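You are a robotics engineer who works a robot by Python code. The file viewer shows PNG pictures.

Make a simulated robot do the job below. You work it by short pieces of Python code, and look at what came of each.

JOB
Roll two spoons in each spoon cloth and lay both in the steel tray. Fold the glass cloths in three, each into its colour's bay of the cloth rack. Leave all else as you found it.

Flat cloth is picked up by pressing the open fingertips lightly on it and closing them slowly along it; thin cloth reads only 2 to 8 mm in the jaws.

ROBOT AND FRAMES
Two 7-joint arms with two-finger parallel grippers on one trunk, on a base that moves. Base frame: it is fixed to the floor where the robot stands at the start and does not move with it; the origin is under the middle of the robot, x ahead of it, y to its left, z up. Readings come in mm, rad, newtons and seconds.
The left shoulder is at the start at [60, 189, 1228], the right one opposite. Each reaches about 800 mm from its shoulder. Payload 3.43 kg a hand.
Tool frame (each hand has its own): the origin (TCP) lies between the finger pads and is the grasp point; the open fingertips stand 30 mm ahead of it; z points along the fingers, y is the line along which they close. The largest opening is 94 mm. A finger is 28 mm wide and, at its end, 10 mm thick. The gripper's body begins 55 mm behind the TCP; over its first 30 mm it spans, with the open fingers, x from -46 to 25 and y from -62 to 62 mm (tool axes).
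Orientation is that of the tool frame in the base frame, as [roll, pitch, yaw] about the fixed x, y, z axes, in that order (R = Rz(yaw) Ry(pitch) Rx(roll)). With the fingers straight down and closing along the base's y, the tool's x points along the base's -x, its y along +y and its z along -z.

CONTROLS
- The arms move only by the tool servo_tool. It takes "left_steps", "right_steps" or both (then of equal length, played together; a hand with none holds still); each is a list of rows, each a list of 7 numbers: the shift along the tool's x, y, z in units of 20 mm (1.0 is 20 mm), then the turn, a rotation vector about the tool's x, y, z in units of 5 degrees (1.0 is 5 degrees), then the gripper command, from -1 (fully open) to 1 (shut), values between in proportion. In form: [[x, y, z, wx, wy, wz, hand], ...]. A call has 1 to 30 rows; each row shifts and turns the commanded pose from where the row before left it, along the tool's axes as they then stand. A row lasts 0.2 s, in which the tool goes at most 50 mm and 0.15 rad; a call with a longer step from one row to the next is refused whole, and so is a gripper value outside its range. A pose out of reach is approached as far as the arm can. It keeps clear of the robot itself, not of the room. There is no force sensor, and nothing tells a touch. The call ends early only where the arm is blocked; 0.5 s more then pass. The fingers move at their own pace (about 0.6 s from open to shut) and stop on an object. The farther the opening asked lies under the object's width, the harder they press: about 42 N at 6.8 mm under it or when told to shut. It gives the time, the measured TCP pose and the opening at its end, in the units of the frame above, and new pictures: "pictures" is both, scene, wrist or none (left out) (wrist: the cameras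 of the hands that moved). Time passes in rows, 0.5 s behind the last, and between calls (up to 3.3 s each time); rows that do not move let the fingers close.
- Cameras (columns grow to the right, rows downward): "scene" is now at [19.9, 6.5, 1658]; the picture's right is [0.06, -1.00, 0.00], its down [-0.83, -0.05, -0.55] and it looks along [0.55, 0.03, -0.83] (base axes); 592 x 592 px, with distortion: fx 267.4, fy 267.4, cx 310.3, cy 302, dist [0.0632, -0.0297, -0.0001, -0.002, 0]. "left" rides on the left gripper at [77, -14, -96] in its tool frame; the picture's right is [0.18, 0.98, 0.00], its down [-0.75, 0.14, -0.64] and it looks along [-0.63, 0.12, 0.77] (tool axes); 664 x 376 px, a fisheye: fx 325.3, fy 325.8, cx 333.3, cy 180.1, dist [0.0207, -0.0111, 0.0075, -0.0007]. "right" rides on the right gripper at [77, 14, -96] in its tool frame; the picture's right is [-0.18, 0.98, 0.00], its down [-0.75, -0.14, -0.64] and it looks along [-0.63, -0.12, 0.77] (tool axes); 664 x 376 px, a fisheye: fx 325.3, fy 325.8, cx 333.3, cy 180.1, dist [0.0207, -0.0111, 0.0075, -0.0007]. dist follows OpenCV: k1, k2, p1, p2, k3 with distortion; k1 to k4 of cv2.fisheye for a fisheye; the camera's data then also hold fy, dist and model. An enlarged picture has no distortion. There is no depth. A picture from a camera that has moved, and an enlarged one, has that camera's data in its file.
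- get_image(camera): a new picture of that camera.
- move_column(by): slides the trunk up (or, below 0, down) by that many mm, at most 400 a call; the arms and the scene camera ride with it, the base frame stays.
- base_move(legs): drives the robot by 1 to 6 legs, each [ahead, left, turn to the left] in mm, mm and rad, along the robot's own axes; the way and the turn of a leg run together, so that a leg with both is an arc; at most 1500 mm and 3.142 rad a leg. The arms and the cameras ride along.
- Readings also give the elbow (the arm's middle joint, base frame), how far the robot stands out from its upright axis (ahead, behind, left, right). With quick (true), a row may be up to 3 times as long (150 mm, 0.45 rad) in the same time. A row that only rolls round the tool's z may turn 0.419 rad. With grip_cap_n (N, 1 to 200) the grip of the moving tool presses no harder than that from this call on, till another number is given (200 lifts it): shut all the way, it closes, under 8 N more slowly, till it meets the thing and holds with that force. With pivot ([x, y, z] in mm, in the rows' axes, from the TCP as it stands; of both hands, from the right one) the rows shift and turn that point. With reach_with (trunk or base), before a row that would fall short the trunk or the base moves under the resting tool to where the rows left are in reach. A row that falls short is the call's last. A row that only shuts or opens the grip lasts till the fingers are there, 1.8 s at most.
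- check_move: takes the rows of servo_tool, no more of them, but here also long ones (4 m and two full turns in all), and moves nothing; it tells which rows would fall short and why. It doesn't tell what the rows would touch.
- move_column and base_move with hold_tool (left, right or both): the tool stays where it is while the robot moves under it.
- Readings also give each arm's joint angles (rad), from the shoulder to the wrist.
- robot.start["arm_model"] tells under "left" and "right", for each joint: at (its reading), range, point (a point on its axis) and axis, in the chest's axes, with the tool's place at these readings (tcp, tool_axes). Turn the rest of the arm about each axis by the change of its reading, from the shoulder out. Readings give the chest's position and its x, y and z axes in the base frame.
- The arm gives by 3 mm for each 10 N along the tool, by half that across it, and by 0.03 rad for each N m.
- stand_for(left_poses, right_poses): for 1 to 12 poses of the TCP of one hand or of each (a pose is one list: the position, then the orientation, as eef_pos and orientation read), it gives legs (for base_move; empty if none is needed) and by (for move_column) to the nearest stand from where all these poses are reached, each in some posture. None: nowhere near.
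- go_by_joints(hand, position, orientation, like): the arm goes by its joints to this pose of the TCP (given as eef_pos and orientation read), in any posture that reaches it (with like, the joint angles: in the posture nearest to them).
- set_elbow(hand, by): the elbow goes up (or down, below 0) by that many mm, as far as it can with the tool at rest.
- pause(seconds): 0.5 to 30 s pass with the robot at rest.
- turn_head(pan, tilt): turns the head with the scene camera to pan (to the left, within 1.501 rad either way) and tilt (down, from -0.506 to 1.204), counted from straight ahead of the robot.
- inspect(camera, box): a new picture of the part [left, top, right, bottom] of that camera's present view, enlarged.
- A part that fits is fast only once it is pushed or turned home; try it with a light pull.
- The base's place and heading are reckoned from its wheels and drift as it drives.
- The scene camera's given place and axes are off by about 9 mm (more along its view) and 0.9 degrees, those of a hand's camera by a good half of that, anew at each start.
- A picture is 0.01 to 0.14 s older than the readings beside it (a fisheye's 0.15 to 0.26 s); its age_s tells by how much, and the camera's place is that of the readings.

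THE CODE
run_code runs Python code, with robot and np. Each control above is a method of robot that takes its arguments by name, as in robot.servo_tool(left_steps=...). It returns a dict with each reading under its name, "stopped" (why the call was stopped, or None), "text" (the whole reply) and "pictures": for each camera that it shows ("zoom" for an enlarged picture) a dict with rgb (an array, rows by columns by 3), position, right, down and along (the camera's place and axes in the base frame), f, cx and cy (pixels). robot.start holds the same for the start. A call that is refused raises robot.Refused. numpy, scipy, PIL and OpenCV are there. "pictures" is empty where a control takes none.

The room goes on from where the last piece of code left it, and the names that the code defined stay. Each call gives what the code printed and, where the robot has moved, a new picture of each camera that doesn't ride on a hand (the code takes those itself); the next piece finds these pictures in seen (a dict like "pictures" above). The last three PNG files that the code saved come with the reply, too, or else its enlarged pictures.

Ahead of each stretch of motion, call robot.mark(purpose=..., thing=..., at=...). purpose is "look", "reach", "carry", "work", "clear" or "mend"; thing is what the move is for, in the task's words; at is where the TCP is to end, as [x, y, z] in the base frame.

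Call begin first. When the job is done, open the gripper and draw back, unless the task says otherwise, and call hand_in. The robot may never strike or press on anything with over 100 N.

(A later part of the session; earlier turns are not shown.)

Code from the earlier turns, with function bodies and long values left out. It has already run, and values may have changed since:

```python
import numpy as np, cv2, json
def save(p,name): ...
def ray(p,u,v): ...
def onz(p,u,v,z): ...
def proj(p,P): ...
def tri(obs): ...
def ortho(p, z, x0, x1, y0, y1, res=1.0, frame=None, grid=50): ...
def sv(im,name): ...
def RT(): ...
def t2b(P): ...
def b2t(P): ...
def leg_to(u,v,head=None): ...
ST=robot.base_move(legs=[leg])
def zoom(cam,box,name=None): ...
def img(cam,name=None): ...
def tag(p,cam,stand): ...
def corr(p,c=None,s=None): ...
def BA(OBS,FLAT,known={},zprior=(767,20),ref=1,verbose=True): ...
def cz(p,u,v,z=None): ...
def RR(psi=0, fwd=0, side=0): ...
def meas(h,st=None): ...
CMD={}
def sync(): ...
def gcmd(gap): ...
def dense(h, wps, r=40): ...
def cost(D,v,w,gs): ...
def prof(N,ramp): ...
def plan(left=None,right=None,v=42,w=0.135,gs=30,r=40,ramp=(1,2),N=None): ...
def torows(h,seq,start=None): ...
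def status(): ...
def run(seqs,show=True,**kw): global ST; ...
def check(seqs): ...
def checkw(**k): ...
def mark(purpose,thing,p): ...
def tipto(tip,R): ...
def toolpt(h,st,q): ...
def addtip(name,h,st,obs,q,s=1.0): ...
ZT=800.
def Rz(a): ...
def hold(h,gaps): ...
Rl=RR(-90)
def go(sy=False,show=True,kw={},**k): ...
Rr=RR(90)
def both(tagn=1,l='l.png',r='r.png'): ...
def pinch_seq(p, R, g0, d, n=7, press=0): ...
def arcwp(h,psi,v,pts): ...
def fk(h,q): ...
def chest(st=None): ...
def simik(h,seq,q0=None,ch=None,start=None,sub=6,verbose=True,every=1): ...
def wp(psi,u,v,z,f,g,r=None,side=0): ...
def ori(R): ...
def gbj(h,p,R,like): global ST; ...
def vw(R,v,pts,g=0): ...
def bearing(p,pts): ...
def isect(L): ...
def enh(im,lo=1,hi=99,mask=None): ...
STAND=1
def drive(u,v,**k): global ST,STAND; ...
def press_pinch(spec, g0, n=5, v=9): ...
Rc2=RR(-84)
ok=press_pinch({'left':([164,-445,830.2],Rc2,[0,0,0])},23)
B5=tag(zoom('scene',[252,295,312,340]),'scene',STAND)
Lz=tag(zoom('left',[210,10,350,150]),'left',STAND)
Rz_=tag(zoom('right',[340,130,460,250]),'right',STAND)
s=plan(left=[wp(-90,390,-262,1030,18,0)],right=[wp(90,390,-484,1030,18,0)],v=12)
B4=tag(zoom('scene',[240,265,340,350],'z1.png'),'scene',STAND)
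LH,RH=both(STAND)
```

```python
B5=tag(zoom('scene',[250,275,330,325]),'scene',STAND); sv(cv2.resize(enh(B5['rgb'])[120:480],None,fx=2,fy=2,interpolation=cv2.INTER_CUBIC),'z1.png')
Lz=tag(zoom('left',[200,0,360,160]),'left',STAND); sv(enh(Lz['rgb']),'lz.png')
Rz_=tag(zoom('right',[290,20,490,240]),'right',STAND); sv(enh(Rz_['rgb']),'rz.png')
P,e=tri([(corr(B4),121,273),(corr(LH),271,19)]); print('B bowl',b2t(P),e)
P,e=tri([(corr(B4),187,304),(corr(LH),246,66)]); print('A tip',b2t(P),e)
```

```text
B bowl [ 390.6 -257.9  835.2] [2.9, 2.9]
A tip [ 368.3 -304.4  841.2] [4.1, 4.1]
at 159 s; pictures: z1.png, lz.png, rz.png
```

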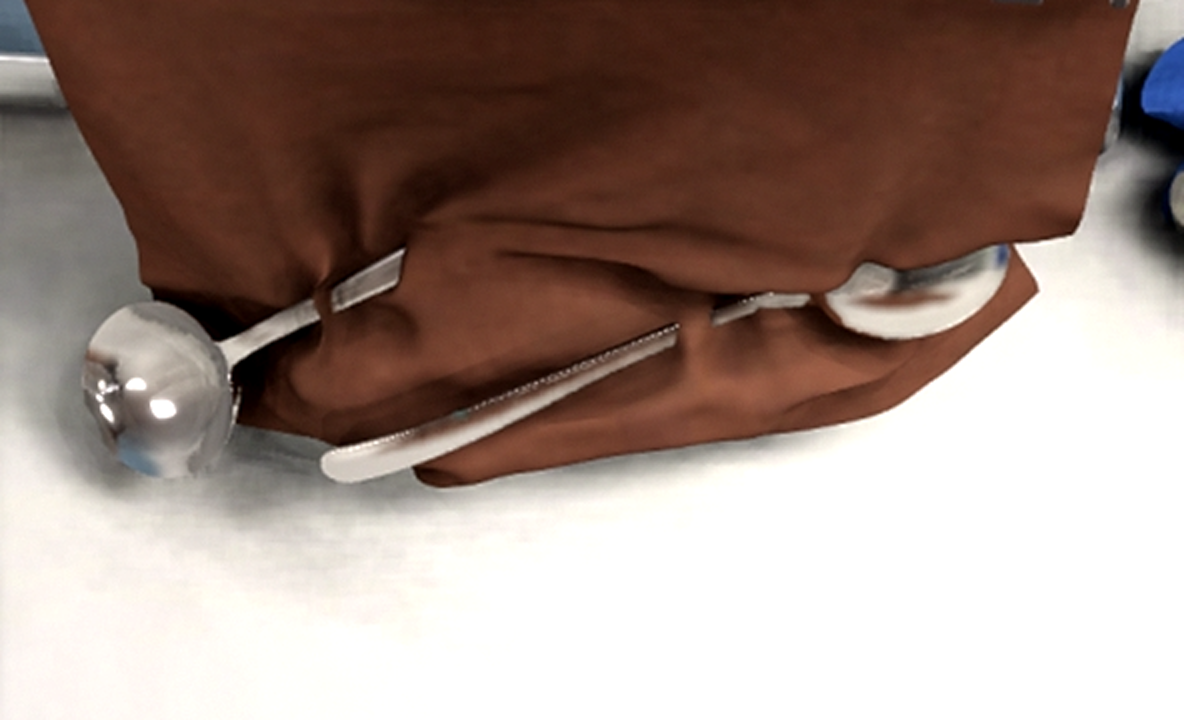

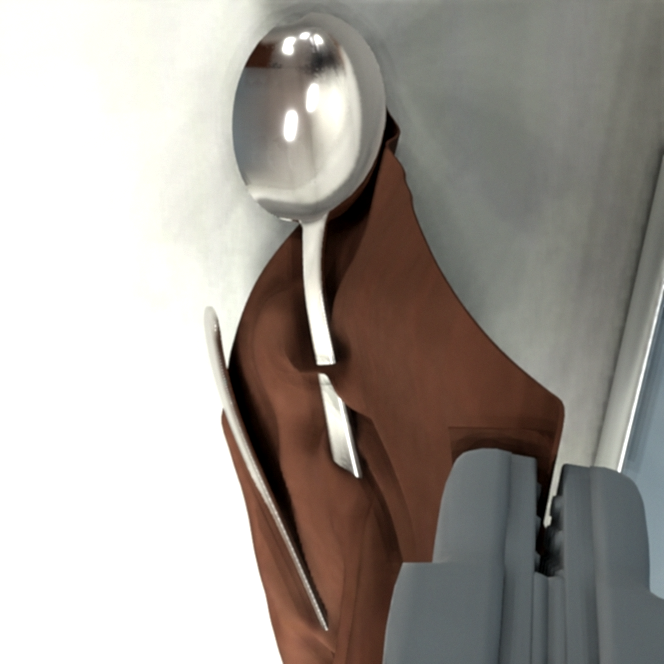

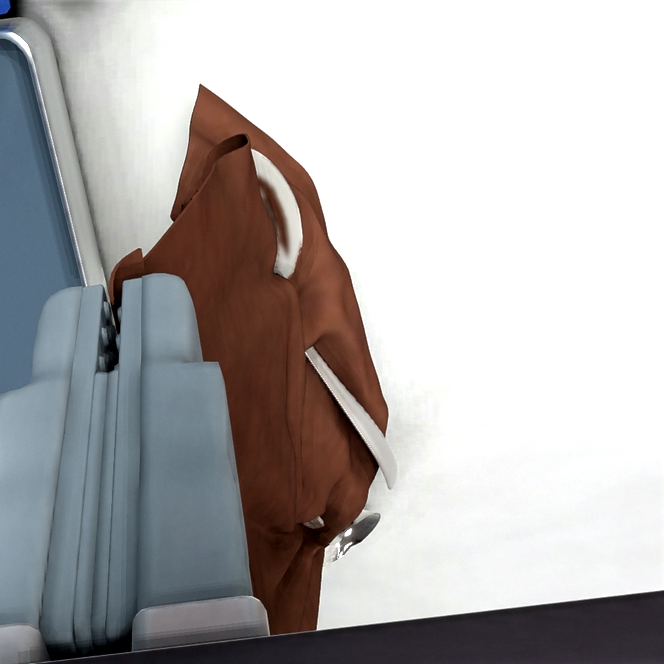

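```python
mark('mend','brown spoon cloth',[360,-300,836])
def two(pts,vl,vr,g=0):
    return dict(left=[wp(-90,u,vl+dv,z,f,g,r) for u,dv,z,f,r in pts],right=[wp(90,u,vr+dv,z,f,g,r) for u,dv,z,f,r in pts])
s=plan(**two([(270,-25,1065,0,40),(135,-45,1068,0,15),(135,-45,1040,0,15),(365,-45,815,0,10),(385,-45,808,0,5)],-262,-484),v=26,w=0.09)
simik('left',s['left'],every=3);simik('right',s['right'],every=3); r=check(s)
```

```text
l 0 [369.0, -265.0, 1062.0] [0.04, 0.57, 0.24, 1.65, 0.04, 0.4, -1.65] 
l 3 [299.0, -281.0, 1085.0] [0.0, 0.44, 0.23, 1.79, 0.0, 0.61, -1.59] 
l 6 [225.0, -294.0, 1096.0] [-0.03, 0.26, 0.26, 2.0, 0.0, 0.61, -1.55] 
l 9 [150.0, -305.0, 1098.0] [-0.08, 0.06, 0.32, 2.26, 0.0, 0.5, -1.5] 
l 12 [163.0, -307.0, 1042.0] [-0.09, 0.21, 0.41, 2.19, 0.0, 0.32, -1.49] 
l 15 [217.0, -307.0, 989.0] [-0.07, 0.47, 0.43, 1.96, 0.0, 0.29, -1.51] 
l 18 [272.0, -307.0, 936.0] [-0.06, 0.72, 0.39, 1.7, 0.0, 0.32, -1.52] 
l 21 [326.0, -307.0, 883.0] [-0.06, 0.99, 0.32, 1.41, 0.0, 0.41, -1.52] 
l 24 [377.0, -307.0, 841.0] [-0.05, 1.27, 0.2, 1.1, 0.0, 0.56, -1.53] 
l 25 [385.0, -307.0, 838.0] [-0.05, 1.31, 0.18, 1.05, 0.0, 0.6, -1.53] 
r 0 [369.0, -487.0, 1062.0] [-0.39, 0.45, 0.67, 1.16, -0.19, 0.61, -1.03] 
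r 3 [299.0, -503.0, 1085.0] [-0.38, 0.28, 0.68, 1.33, -0.05, 0.77, -1.15] 
r 6 [225.0, -516.0, 1096.0] [-0.41, 0.07, 0.75, 1.56, -0.0, 0.77, -1.15] 
r 9 [150.0, -527.0, 1098.0] [-0.48, -0.18, 0.82, 1.83, -0.0, 0.68, -1.08] 
r 12 [163.0, -529.0, 1042.0] [-0.45, -0.05, 0.91, 1.75, -0.0, 0.52, -1.11] 
r 15 [217.0, -529.0, 989.0] [-0.38, 0.23, 0.92, 1.52, -0.0, 0.48, -1.18] 
r 18 [272.0, -529.0, 936.0] [-0.33, 0.52, 0.86, 1.26, -0.0, 0.5, -1.23] 
r 21 [326.0, -529.0, 883.0] [-0.29, 0.85, 0.74, 0.99, -0.0, 0.57, -1.27] 
r 24 [377.0, -529.0, 841.0] [-0.26, 1.2, 0.53, 0.7, -0.0, 0.71, -1.3] 
r 25 [385.0, -529.0, 838.0] [-0.26, 1.25, 0.49, 0.66, -0.0, 0.74, -1.3] 
26 rows: every row is in reach
at 159 s; pictures: scene
```

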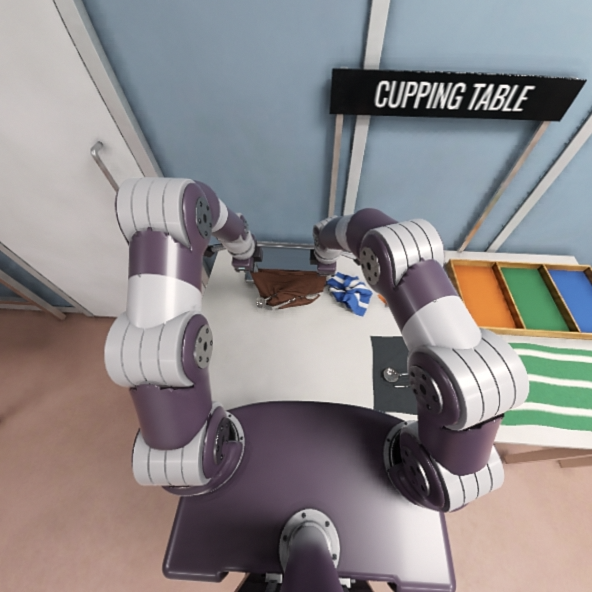

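```python
run(s)
B4=tag(zoom('scene',[235,290,365,410],'z1.png'),'scene',STAND)
LH,RH=both(STAND)
```

```text
left at [ 385.2 -305.7  838.8] err [0.2 1.3 0.8] rot err [-0.   0.   0.1] gap 1.8 q [-0.05, 1.29, 0.18, 1.08, 0.0, 0.58, -1.52]
right at [ 385.  -528.5  834.5] err [ 0.   0.5 -3.5] rot err [ 0.2 -0.   0. ] gap 2.1 q [-0.26, 1.27, 0.37, 0.8, 0.0, 0.69, -1.31]
t 164.3 stopped None base [-171.5 -475.5] chest z 1227.9 out [603.0, 247.0, 269.0, 268.0]
at 164 s; pictures: scene, z1.png, l.png, r.png
```

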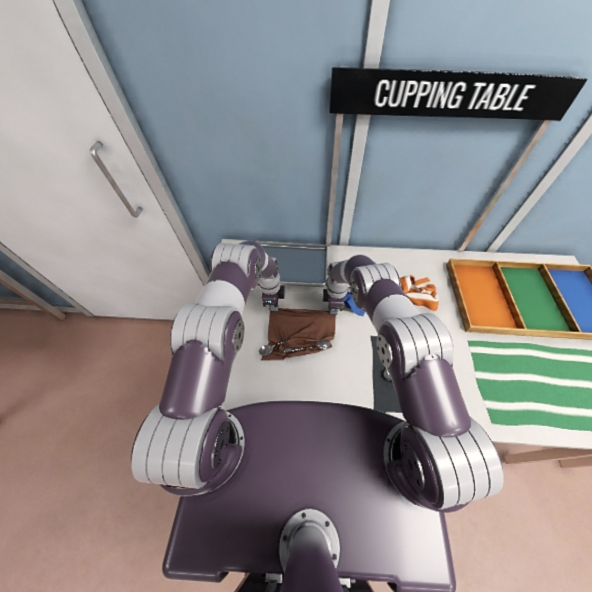

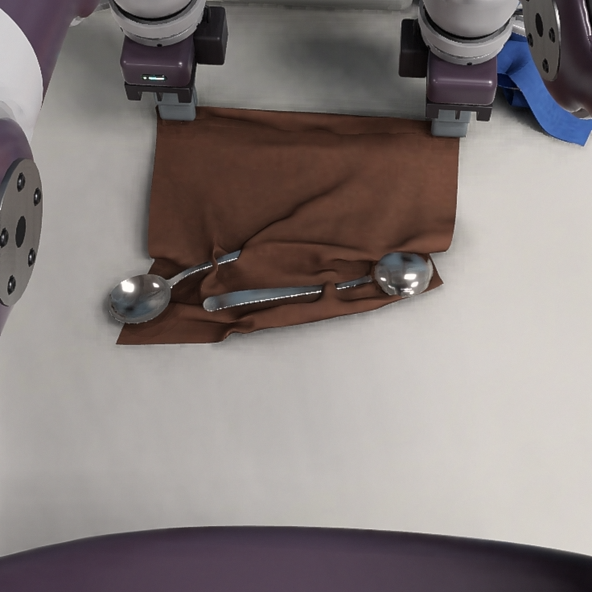

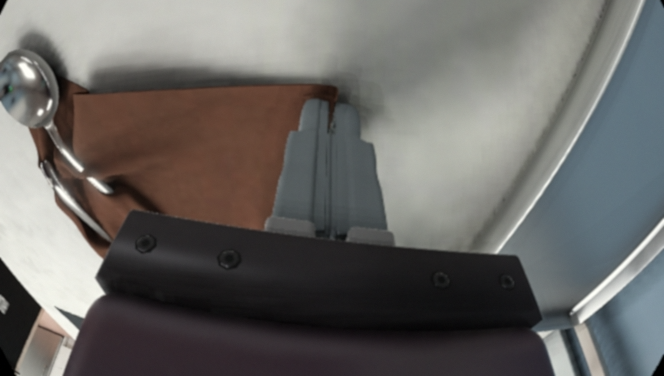

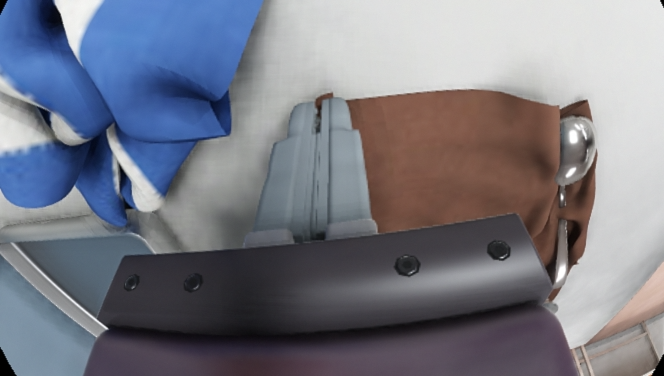

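```python
B5=tag(zoom('scene',[252,322,340,372]),'scene',STAND)
sv(enh(ortho(corr(B5),ZT+12,160,320,-560,-240,res=0.27,frame=t2b,grid=20)),'o.png')
Lz=tag(zoom('left',[0,40,200,240]),'left',STAND); sv(enh(Lz['rgb']),'lz.png')
for n,a,b in [('B bowl',(140,299),(28,88)),('B neck',(172,283),(50,128)),('B in',(240,255),(110,191)),('A tip',(203,303),(42,162))]:
    P,e=tri([(corr(B4),*a),(corr(LH),*b)]); print(n,b2t(P),e)
```

```text
B bowl [ 214.4 -300.3  809.9] [0.8, 0.8]
B neck [ 227.9 -323.5  813. ] [0.3, 0.3]
B in [ 257.1 -371.7  807.4] [0.6, 0.6]
A tip [ 211.9 -349.1  815.9] [0.8, 0.8]
at 164 s; pictures: o.png, lz.png
```

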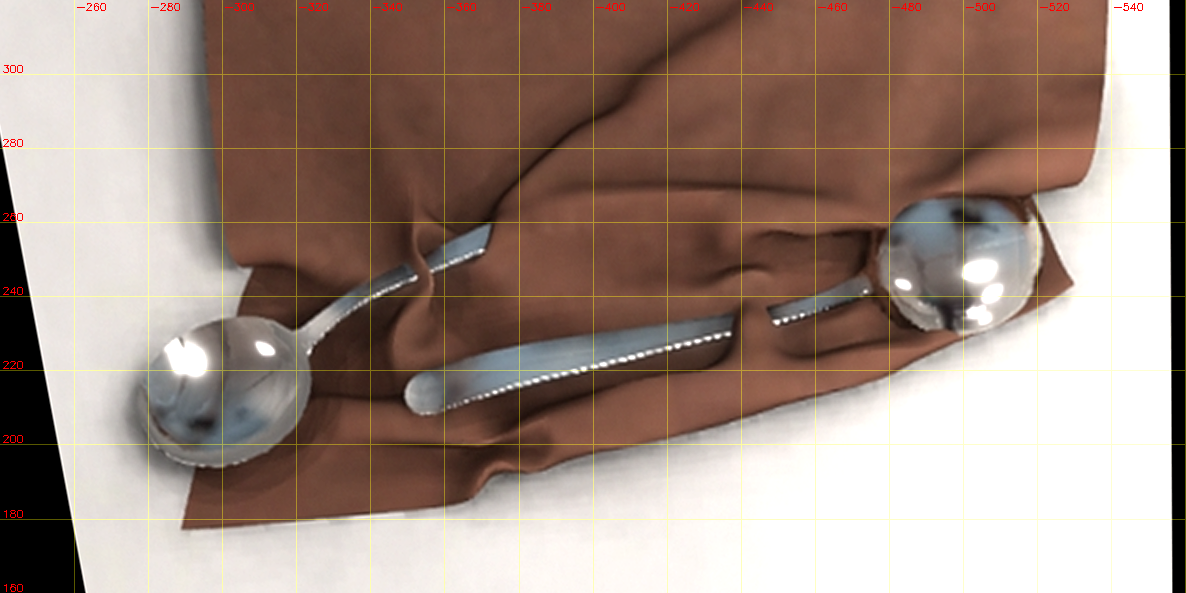

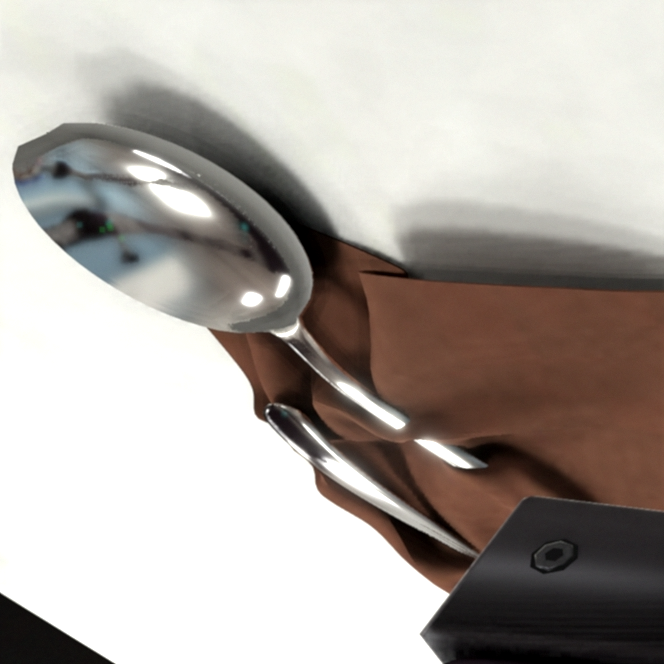

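```python
Rb=RR(-59.5)
mark('mend','spoon',[214,-300,833])
p=CMD['left'][0]
run({'left':[(p,Rl,12),(p+[0,0,6],Rl,24)]},show=False)
s=plan(left=[(p+[0,0,50],Rl,35),([225,-300,885],Rb,64),([214,-300,858],Rb,64)],v=32,r=30); simik('left',s['left'],every=4); run(s)
LH,RH=both(STAND,r=None)
sv(ortho(corr(LH),ZT+11,150,310,-400,-240,res=0.27,frame=t2b,grid=20),'o.png')
```

```text
l 0 [385.0, -307.0, 859.0] [-0.05, 1.24, 0.18, 1.12, 0.0, 0.6, -1.53] 
l 4 [287.0, -303.0, 886.0] [-0.05, 0.89, 0.38, 1.58, 0.0, 0.29, -1.2] 
l 8 [214.0, -300.0, 858.0] [-0.06, 0.84, 0.52, 1.75, 0.02, 0.03, -1.01] 
left at [ 213.6 -299.5  857.3] err [-0.4  0.5 -0.7] rot err [ 0.1 -0.  -0.2] gap 63.9 q [-0.05, 0.82, 0.55, 1.74, -0.06, 0.03, -0.93]
right at [ 385.  -530.8  835.5] err [-0.  -1.8 -2.5] rot err [ 0.1 -0.   0.1] gap 2.1 q [-0.26, 1.27, 0.37, 0.8, -0.0, 0.69, -1.31]
t 167.4 stopped None base [-171.5 -475.4] chest z 1227.9 out [603.0, 247.0, 259.0, 268.0]
at 167 s; pictures: scene, l.png, o.png
```

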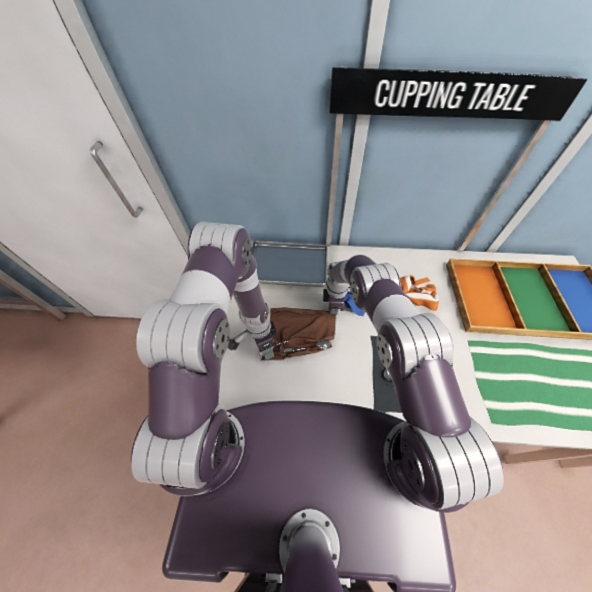

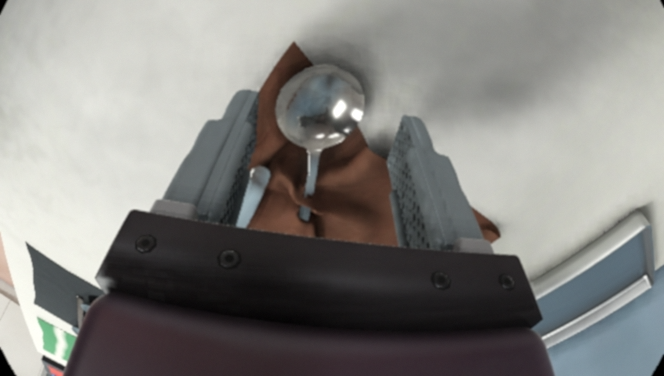

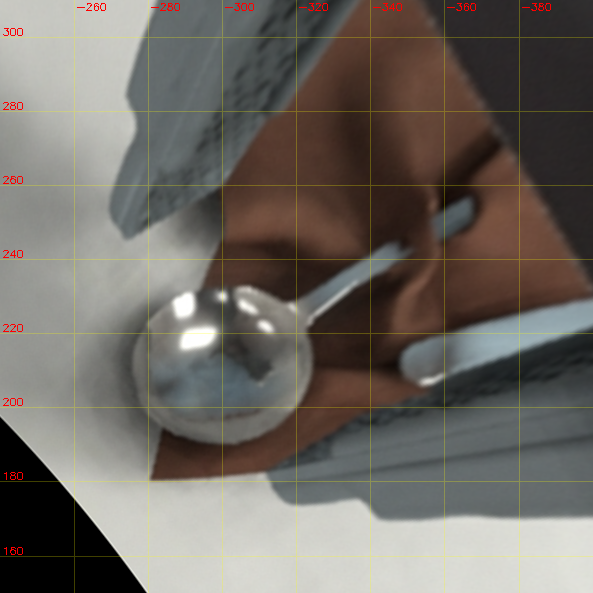

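```python
gb=np.array([211.5,-299.5,833.4])
s=plan(left=[(gb,Rb,62)],v=14,ramp=(0,1)); s['left']+=[(gb,Rb,g) for g in (54,46,38,30,30)]
run(s,grip_cap_n=30)
db=np.array([-0.507,0.862,0])
if ST['left_finger_gap']>36:
    go(left=[(gb+db*20+[0,0,6],Rb,30),(gb+db*90+[0,0,10],Rb,30)],v=12,r=10)
LH,RH=both(STAND,r=None)
B5=tag(zoom('scene',[230,300,350,400],'z1.png'),'scene',STAND)
```

```text
left at [ 212.5 -299.3  833.3] err [ 1.   0.2 -0.1] rot err [-0.  -0.1 -0.2] gap 43.1 q [-0.05, 0.9, 0.56, 1.69, -0.07, -0.0, -0.93]
right at [ 384.8 -531.   835.5] err [-0.2 -2.  -2.5] rot err [ 0.1 -0.   0.1] gap 2.1 q [-0.26, 1.27, 0.37, 0.8, 0.0, 0.69, -1.31]
t 170.0 stopped None base [-171.5 -475.5] chest z 1227.9 out [603.0, 247.0, 259.0, 268.0]
left at [ 168.4 -220.3  844.3] err [2.5 1.6 0.9] rot err [ 0.4 -0.  -0.1] gap 43.1 q [0.22, 0.78, 0.69, 1.77, 0.04, -0.1, -1.31]
right at [ 384.8 -530.6  835.5] err [-0.2 -1.6 -2.5] rot err [ 0.1 -0.   0.1] gap 2.1 q [-0.26, 1.27, 0.37, 0.8, 0.0, 0.69, -1.31]
t 172.7 stopped None base [-171.5 -475.4] chest z 1227.5 out [603.0, 247.0, 336.0, 268.0]
at 173 s; pictures: scene, l.png, z1.png
```

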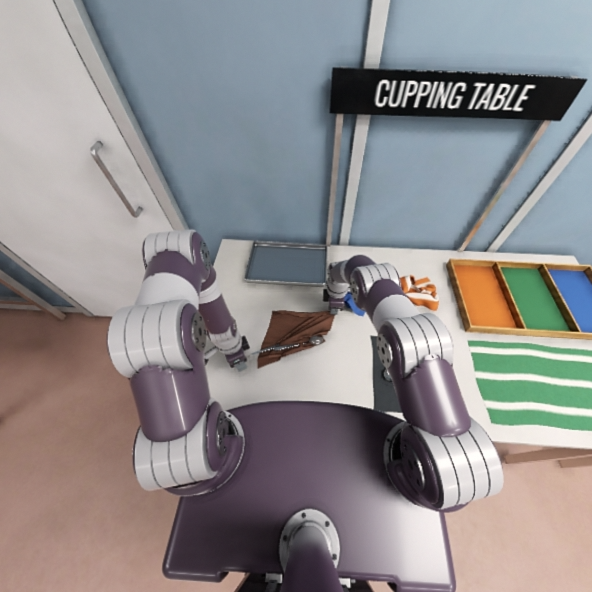

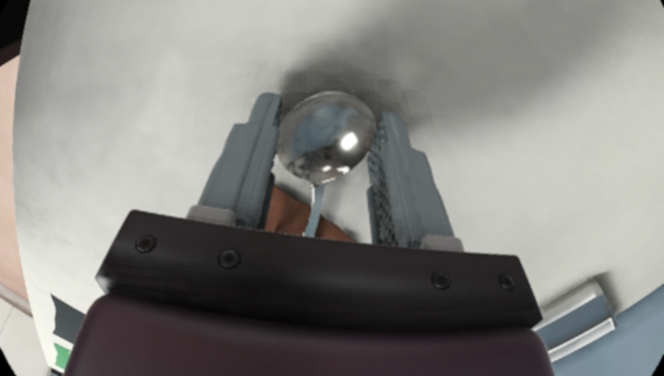

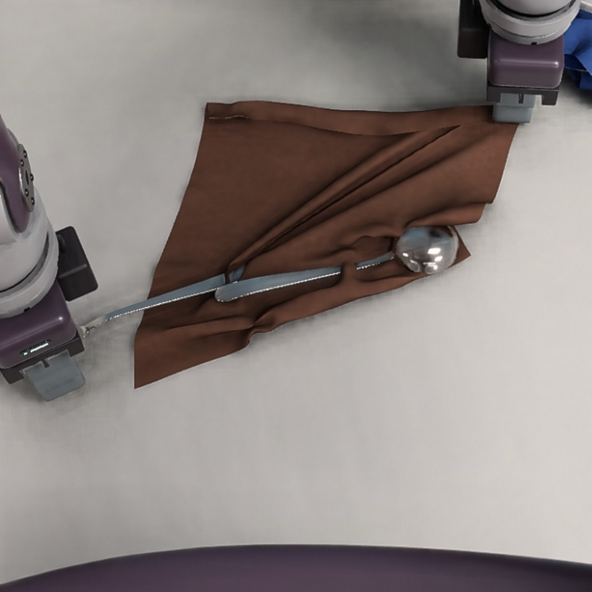

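```python
go(left=[(gb+db*160+[0,0,12],Rb,30)],v=14)
B5=tag(zoom('scene',[215,300,345,400],'z1.png'),'scene',STAND)
```

```text
left at [ 132.7 -160.8  847. ] err [2.3 0.8 1.6] rot err [ 0.3  0.1 -0.1] gap 43.1 q [0.46, 0.76, 0.71, 1.81, 0.03, -0.14, -1.54]
right at [ 384.9 -530.5  835.6] err [-0.1 -1.5 -2.4] rot err [ 0.1 -0.1  0.1] gap 2.1 q [-0.26, 1.27, 0.37, 0.8, 0.0, 0.69, -1.31]
t 175.1 stopped None base [-171.5 -475.4] chest z 1227.5 out [603.0, 247.0, 395.0, 268.0]
at 175 s; pictures: scene, z1.png
```

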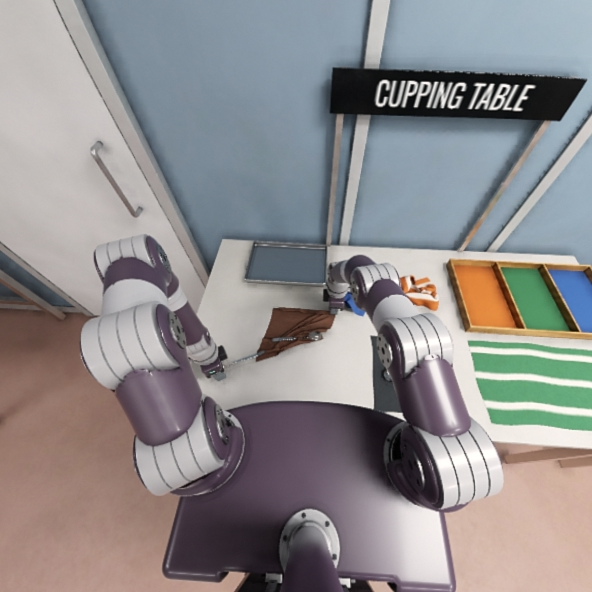

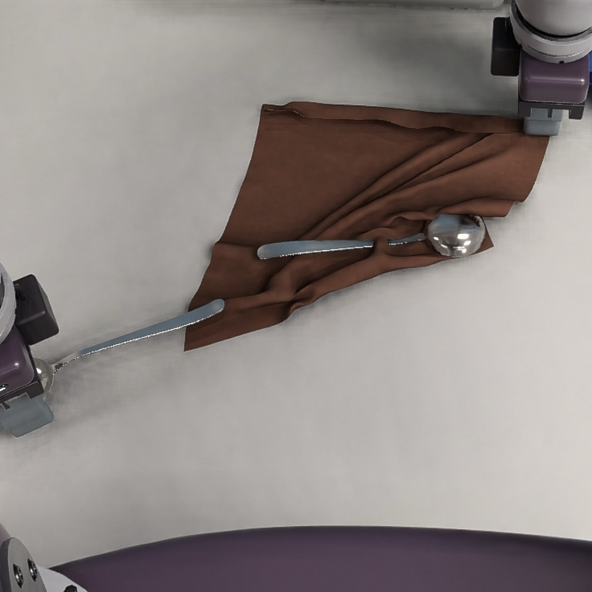

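```python
print('tip',cz(B5,224,303,ZT+15),'neck',cz(B5,56,368,ZT+28),'corner',cz(B5,184,351),cz(B5,279,324),cz(B5,188,305))
sv(enh(ortho(corr(B5),ZT+6,150,420,-560,-240,res=0.33,frame=t2b,grid=20)),'o.png')
Rb2=RR(-86); pb=np.array([110,-105,834.])
mark('mend','spoon',pb)
s=plan(left=[(pb+[0,-5,16],Rb2,30),(pb,Rb2,30)],v=22,r=15); s['left']+=[(pb,Rb2,g) for g in (46,56)]
run(s,grip_cap_n=200)
Rc2=RR(-75)
go(left=[(pb+[0,0,55],Rb2,56),([192,-275,880],Rc2,26),([198,-288,855],Rc2,23)],v=32,r=25)
LH,RH=both(STAND,r=None)
sv(ortho(corr(LH),ZT+1,130,290,-400,-220,res=0.3,frame=t2b,grid=20),'o2.png')
```

```text
tip [ 208.  -297.4  815. ] neck [ 144.9 -188.5  828. ] corner [ 174.2 -270.9  800. ] [ 200.4 -338.5  800. ] [ 210.6 -267.5  800. ]
left at [ 110.2 -104.2  834.2] err [0.2 0.8 0.2] rot err [ 0.2  0.  -0.3] gap 55.5 q [0.68, 0.82, 0.68, 1.75, 0.01, -0.11, -2.2]
right at [ 384.9 -530.4  835.6] err [-0.1 -1.4 -2.4] rot err [ 0.1 -0.   0.1] gap 2.1 q [-0.25, 1.28, 0.37, 0.8, 0.0, 0.69, -1.31]
t 177.3 stopped None base [-171.5 -475.4] chest z 1227.5 out [603.0, 247.0, 471.0, 267.0]
left at [ 198.3 -287.9  857.2] err [0.3 0.1 2.2] rot err [ 0.3  0.  -0.1] gap 23.3 q [-0.02, 0.8, 0.59, 1.77, 0.27, -0.02, -1.57]
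right at [ 384.9 -530.9  835.5] err [-0.1 -1.9 -2.5] rot err [ 0.1 -0.   0.1] gap 2.1 q [-0.26, 1.27, 0.37, 0.8, 0.0, 0.69, -1.31]
t 180.1 stopped None base [-171.5 -475.5] chest z 1227.5 out [603.0, 247.0, 281.0, 268.0]
at 180 s; pictures: scene, o.png, l.png, o2.png
```

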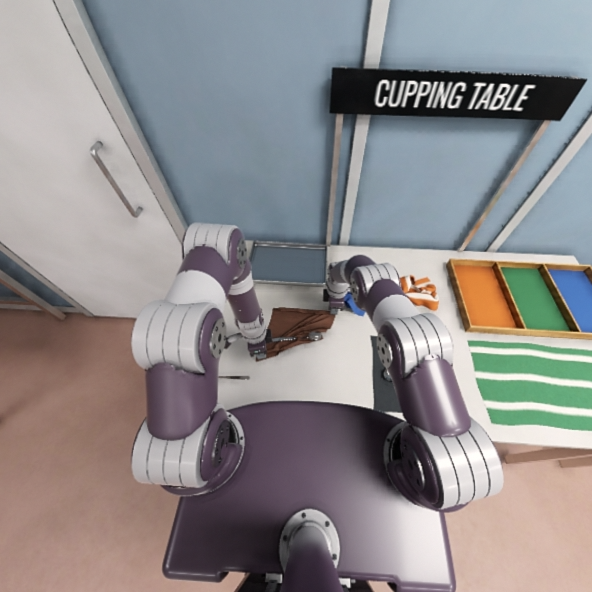

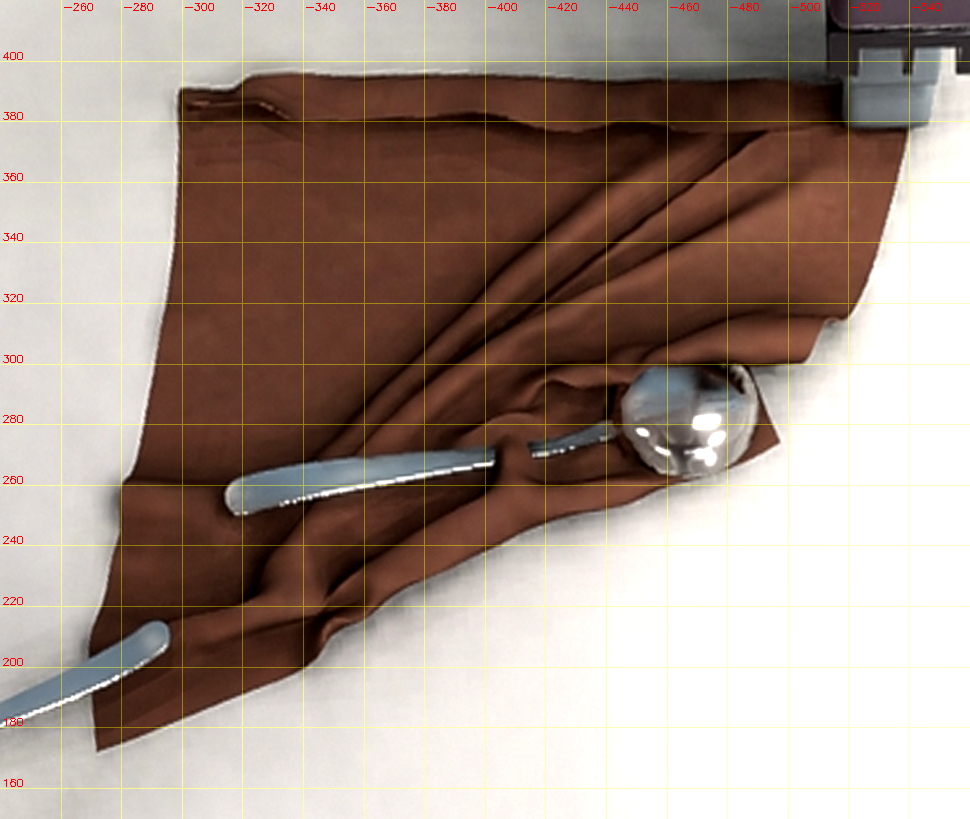

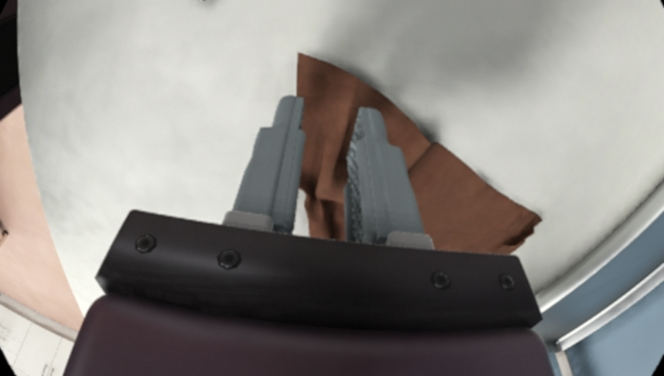

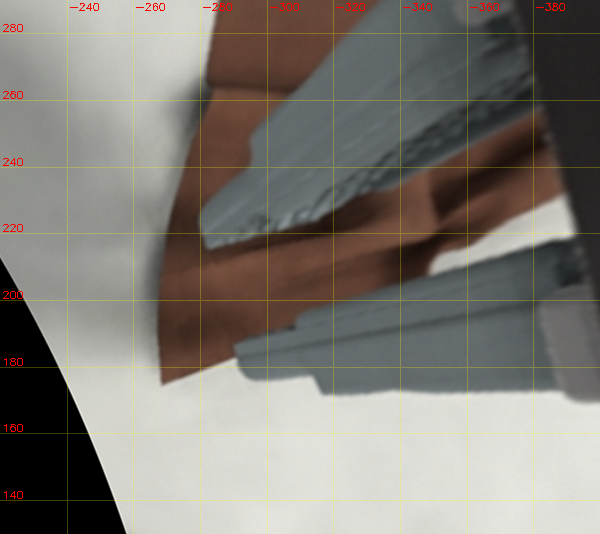

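```python
Rc2=RR(-70)
ok=press_pinch({'left':([197.3,-281,828.2],Rc2,[0,0,0])},23)
if ok and ST['left_finger_gap']>1.0:
    Ra=RR(100)
    mark('mend','spoon',[282,-467,833])
    p=CMD['right'][0]
    run({'right':[(p,Rr,12),(p+[0,0,6],Rr,24)]},show=False)
    s=plan(right=[(p+[-5,0,55],Rr,35),([290,-470,890],Ra,64),([282,-467,865],Ra,64)],v=32,r=30); simik('right',s['right'],every=4); run(s)
LH,RH=both(STAND)
Rz_=tag(zoom('right',[230,40,430,240]),'right',STAND); sv(enh(Rz_['rgb'],mask=np.ones((664,664),bool)),'rz.png')
```

```text
left at [ 198.6 -280.2  830.4] err [1.3 0.8 2.2] rot err [ 0.1 -0.1 -0.2] gap 1.7 q [0.0, 0.8, 0.75, 1.6, 0.26, -0.0, -1.49]
right at [ 384.8 -531.1  835.6] err [-0.2 -2.1 -2.4] rot err [ 0.1 -0.1  0.1] gap 2.1 q [-0.26, 1.28, 0.37, 0.8, 0.0, 0.69, -1.31]
t 183.7 stopped None base [-171.5 -475.5] chest z 1227.4 out [603.0, 247.0, 285.0, 269.0]
r 0 [383.0, -529.0, 859.0] [-0.26, 1.2, 0.38, 0.85, -0.0, 0.7, -1.3] 
r 4 [299.0, -476.0, 887.0] [-0.42, 0.88, 0.58, 1.17, -0.0, 0.51, -1.31] 
r 6 [282.0, -467.0, 865.0] [-0.46, 0.91, 0.61, 1.17, -0.0, 0.45, -1.28] 
left at [ 198.4 -280.   830.4] err [1.1 1.  2.2] rot err [-0.  -0.1 -0.2] gap 1.7 q [0.0, 0.8, 0.75, 1.6, 0.26, -0.0, -1.49]
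right at [ 281.6 -468.4  863.4] err [-0.4 -1.4 -1.6] rot err [-0.1  0.   0. ] gap 63.7 q [-0.46, 0.91, 0.61, 1.18, -0.01, 0.44, -1.27]
t 186.9 stopped None base [-171.5 -475.5] chest z 1227.4 out [504.0, 247.0, 285.0, 276.0]
at 187 s; pictures: scene, l.png, r.png, rz.png
```

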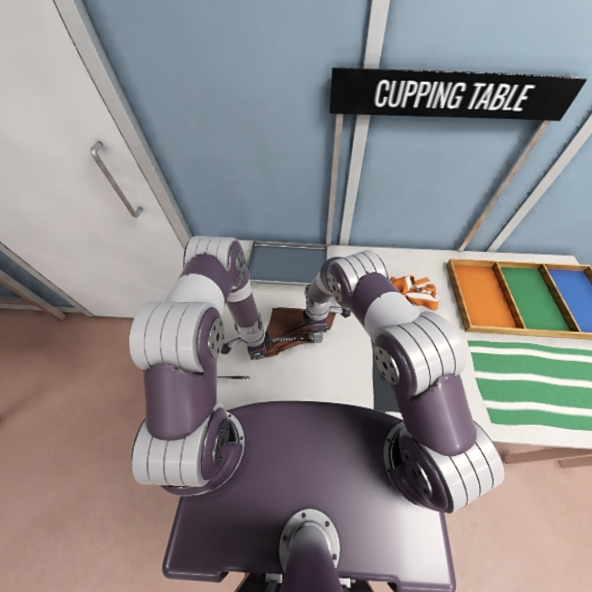

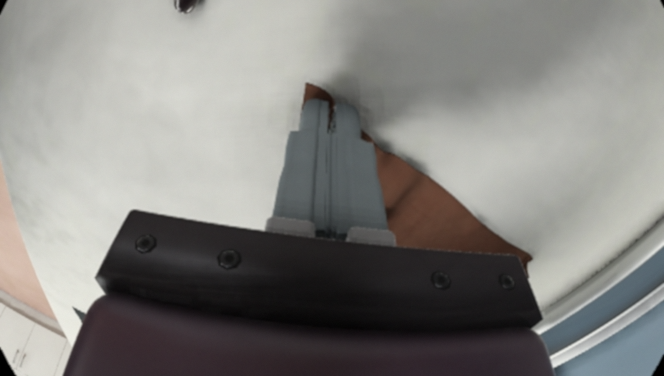

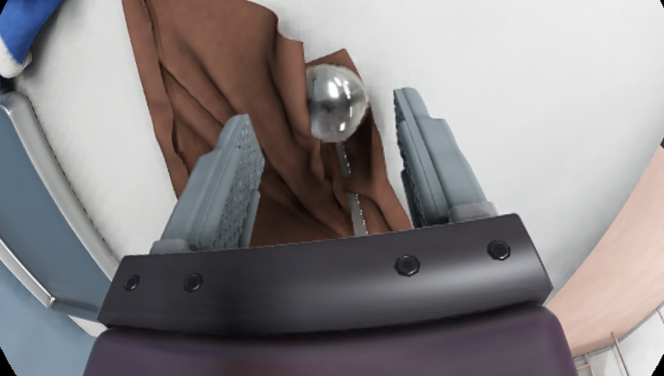

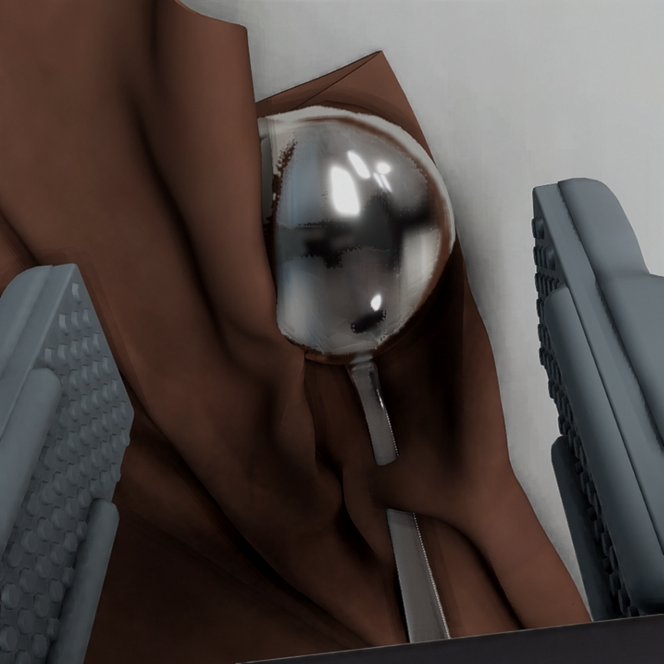

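```python
for n,a,b in [('neck',(424,238),(362,362)),('bandR',(391,242),(388,463)),('bandL',(375,244),(401,512))]:
    P,e=tri([(corr(B5),*a),(corr(Rz_),*b)]); print(n,b2t(P),e,cz(Rz_,*b,ZT+5))
sv(np.hstack([enh(ortho(corr(p),ZT+6,230,330,-510,-380,res=0.22,frame=t2b,grid=10)) for p in (Rz_,B5)]),'o.png')
```

```text
neck [ 274.6 -442.9  810.9] [0.1, 0.1] [ 274.6 -438.8  805. ]
bandR [ 269.4 -417.7  810.1] [0.2, 0.2] [ 269.  -413.5  805. ]
bandL [ 266.4 -405.4  811.3] [0.0, 0.0] [ 265.9 -399.6  805. ]
at 187 s; pictures: o.png
```

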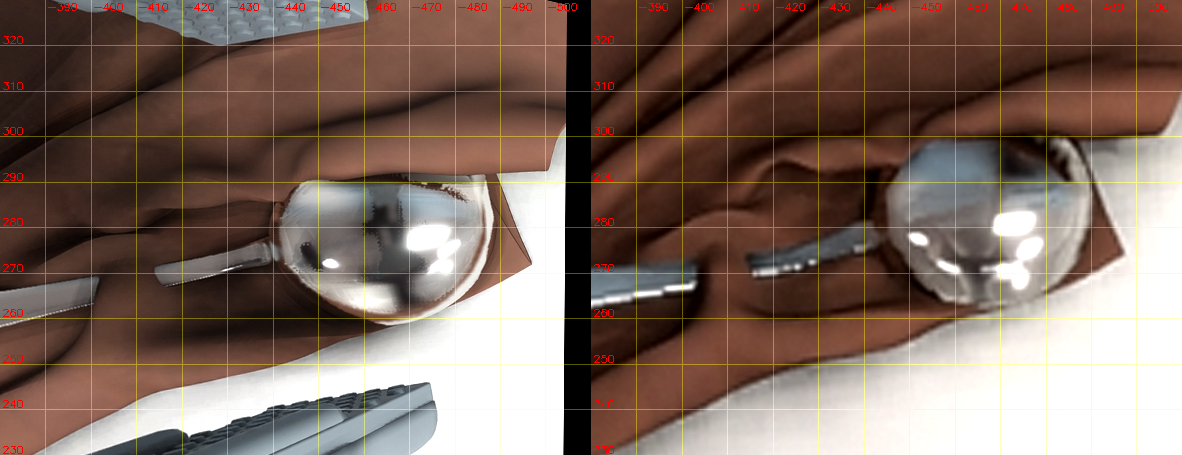

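```python
Rh=Rz(11.8)@RR(90,0,25)
tipc=np.array([273.8,-439,804.5])-14*Rh[:,0]; print(tipc)
ph=tipto(tipc,Rh)+[0.4,1.2,1.6]
s=plan(right=[(ph+[0,0,24],Rh,16),(ph,Rh,15)],v=16,r=10); simik('right',s['right'],every=3)
if 'every row' in check(s)['text']:
    run(s)
    Rz_=tag(zoom('right',[230,0,430,200]),'right',STAND); sv(enh(Rz_['rgb'],mask=np.ones((664,664),bool)),'rz.png')
```

```text
[ 271.2 -426.6  810.4]
r 0 [281.0, -463.0, 865.0] [-0.44, 0.91, 0.62, 1.17, 0.13, 0.43, -1.42] 
r 3 [275.0, -442.0, 862.0] [-0.34, 0.86, 0.81, 1.02, 0.83, 0.55, -2.17] 
r 6 [274.0, -438.0, 839.0] [-0.33, 0.94, 0.83, 0.94, 0.9, 0.56, -2.24] 
7 rows: every row is in reach
left at [ 198.4 -280.   830.4] err [1.1 1.  2.2] rot err [-0.  -0.1 -0.2] gap 1.7 q [0.0, 0.8, 0.75, 1.6, 0.26, -0.0, -1.49]
right at [ 275.1 -438.6  837.2] err [ 1.  -0.8 -2. ] rot err [0.  0.  0.1] gap 14.8 q [-0.33, 0.95, 0.82, 0.94, 0.91, 0.56, -2.26]
t 188.9 stopped None base [-171.5 -475.4] chest z 1227.4 out [515.0, 247.0, 285.0, 272.0]
at 189 s; pictures: scene, rz.png
```

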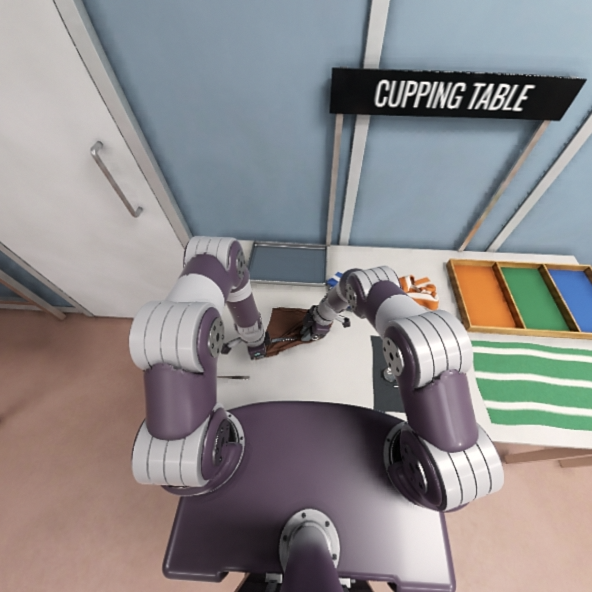

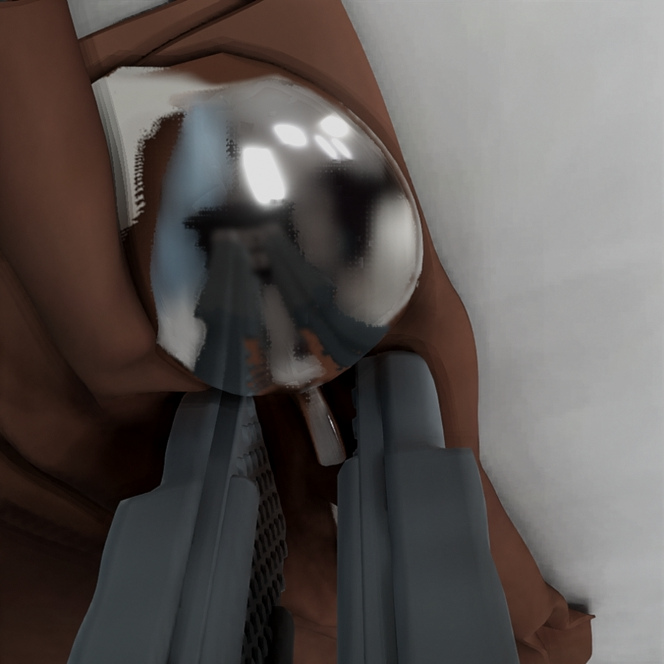

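```python
run({'right':[(ph,Rh,9),(ph,Rh,0),(ph,Rh,0)]},grip_cap_n=15)
da=np.array([0.3,-0.954,0])
go(right=[(ph+da*15+[0,0,4],Rh,0),(ph+da*70+[0,0,8],Rz(5)@Rh,0)],v=11,r=10)
Rz_=tag(zoom('right',[200,0,460,260],'rz.png'),'right',STAND)
B5=tag(zoom('scene',[250,295,370,375],'z1.png'),'scene',STAND)
```

```text
left at [ 198.4 -280.   830.4] err [1.1 1.  2.2] rot err [-0.  -0.1 -0.2] gap 1.7 q [0.0, 0.8, 0.75, 1.6, 0.26, -0.0, -1.49]
right at [ 275.4 -438.5  837.6] err [ 1.2 -0.7 -1.6] rot err [ 0.   0.1 -0. ] gap 0.0 q [-0.33, 0.95, 0.82, 0.94, 0.9, 0.56, -2.25]
t 190.3 stopped None base [-171.5 -475.4] chest z 1227.4 out [516.0, 247.0, 285.0, 272.0]
left at [ 201.6 -283.1  830.4] err [ 4.3 -2.1  2.2] rot err [-0.1 -0.1 -0.3] gap 1.7 q [0.0, 0.78, 0.78, 1.57, 0.26, 0.01, -1.49]
right at [ 295.2 -504.4  844.7] err [ 0.   0.1 -2.5] rot err [0.3 0.5 0.1] gap 0.0 q [-0.16, 0.96, 0.78, 0.93, 0.75, 0.68, -2.34]
t 192.4 stopped None base [-171.5 -475.4] chest z 1227.4 out [543.0, 247.0, 285.0, 264.0]
at 193 s; pictures: scene, rz.png, z1.png
```

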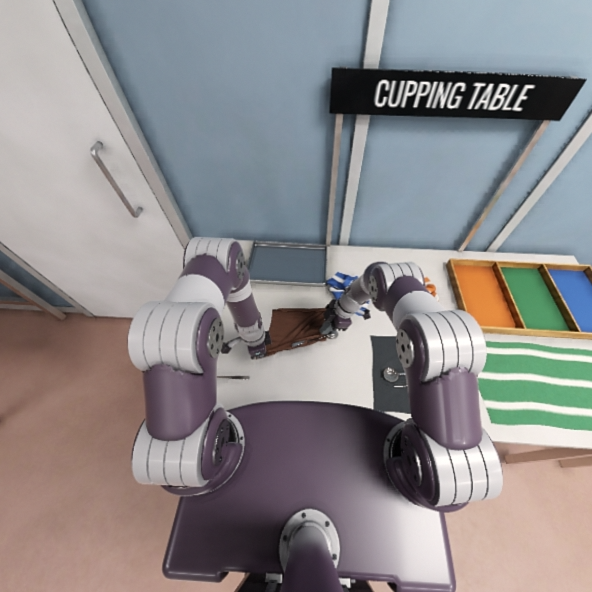

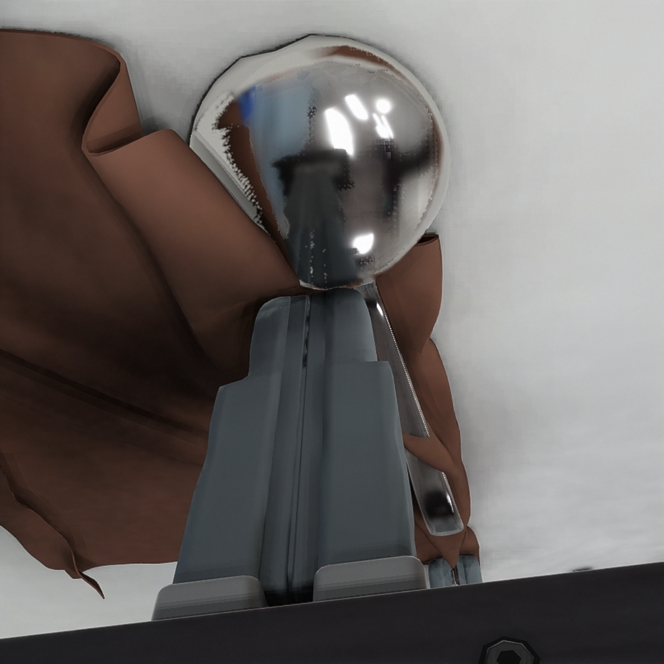

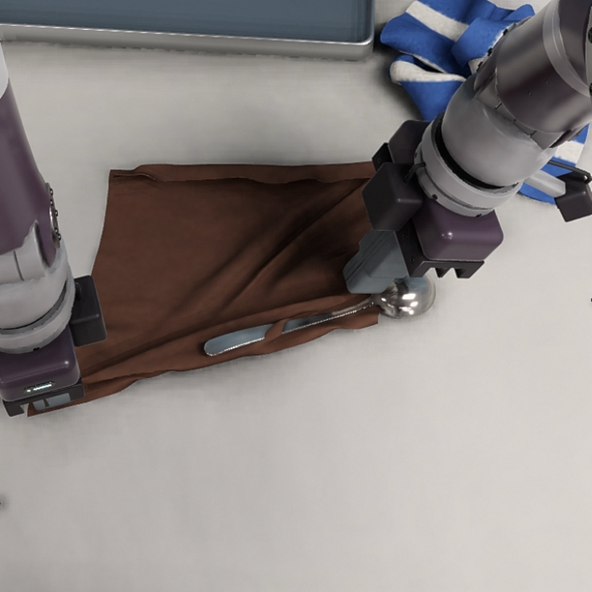

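```python
sv(np.hstack([ortho(corr(Rz_),ZT+5,220,340,-570,-440,res=0.3,frame=t2b,grid=10),ortho(corr(B5),ZT+5,220,340,-570,-330,res=0.3,frame=t2b,grid=10)]),'o.png')
for n,a,b in [('neck',(375,300),(371,287)),('tip',(205,348),(447,533))]:
    P,e=tri([(corr(B5),*a),(corr(Rz_),*b)]); print(n,b2t(P),e)
```

```text
neck [ 282.4 -506.5  813.8] [0.3, 0.3]
tip [ 233.9 -388.1  823.1] [1.5, 1.5]
at 193 s; pictures: o.png
```

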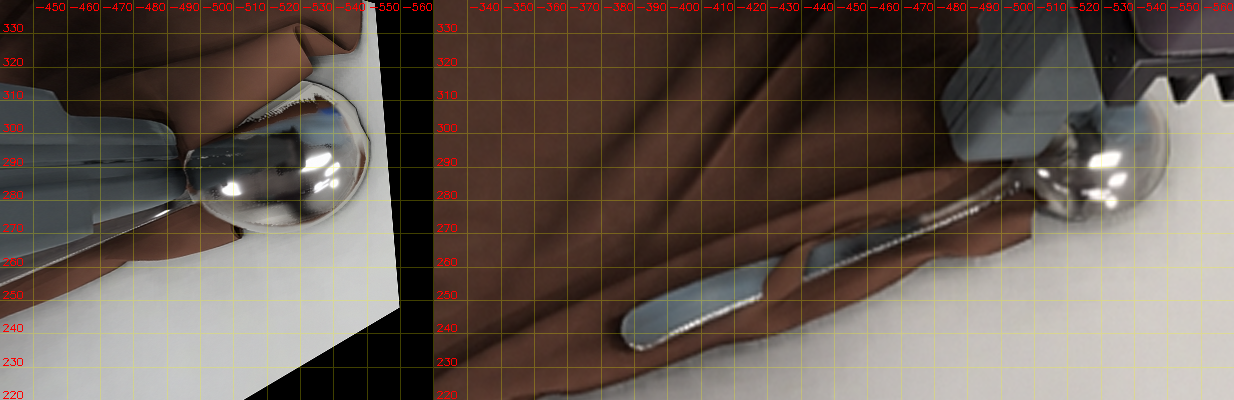

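```python
Rh=Rz(22)@RR(90,0,14)
ax=np.array([0.375,-0.927,0])
def hookpose(neck,z): 
    c=np.array([*neck[:2],z])-ax*5; return tipto(c-14*Rh[:,0],Rh)+[-0.6,0.6,2.0]
ph=hookpose([281,-503],822)
go(right=[(CMD['right'][0]-ax*6+[0,0,12],None,6),(ph,Rh,16)],v=10,r=5,kw=dict(grip_cap_n=200))
Rz_=tag(zoom('right',[200,0,460,260],'rz.png'),'right',STAND)
B5=tag(zoom('scene',[270,305,360,365],'z1.png'),'scene',STAND)
```

```text
left at [ 199.2 -281.5  831.6] err [ 1.9 -0.5  3.4] rot err [ 0.  -0.2 -0.3] gap 1.7 q [0.0, 0.79, 0.76, 1.59, 0.26, -0.0, -1.49]
right at [ 278.4 -492.8  855.2] err [ 2.3 -0.9 -1.3] rot err [-0.1  0.3  0.1] gap 19.0 q [-0.29, 0.86, 0.78, 1.07, 0.51, 0.52, -2.11]
t 197.9 stopped None base [-171.5 -475.4] chest z 1227.4 out [513.0, 247.0, 285.0, 270.0]
at 198 s; pictures: scene, rz.png, z1.png
```

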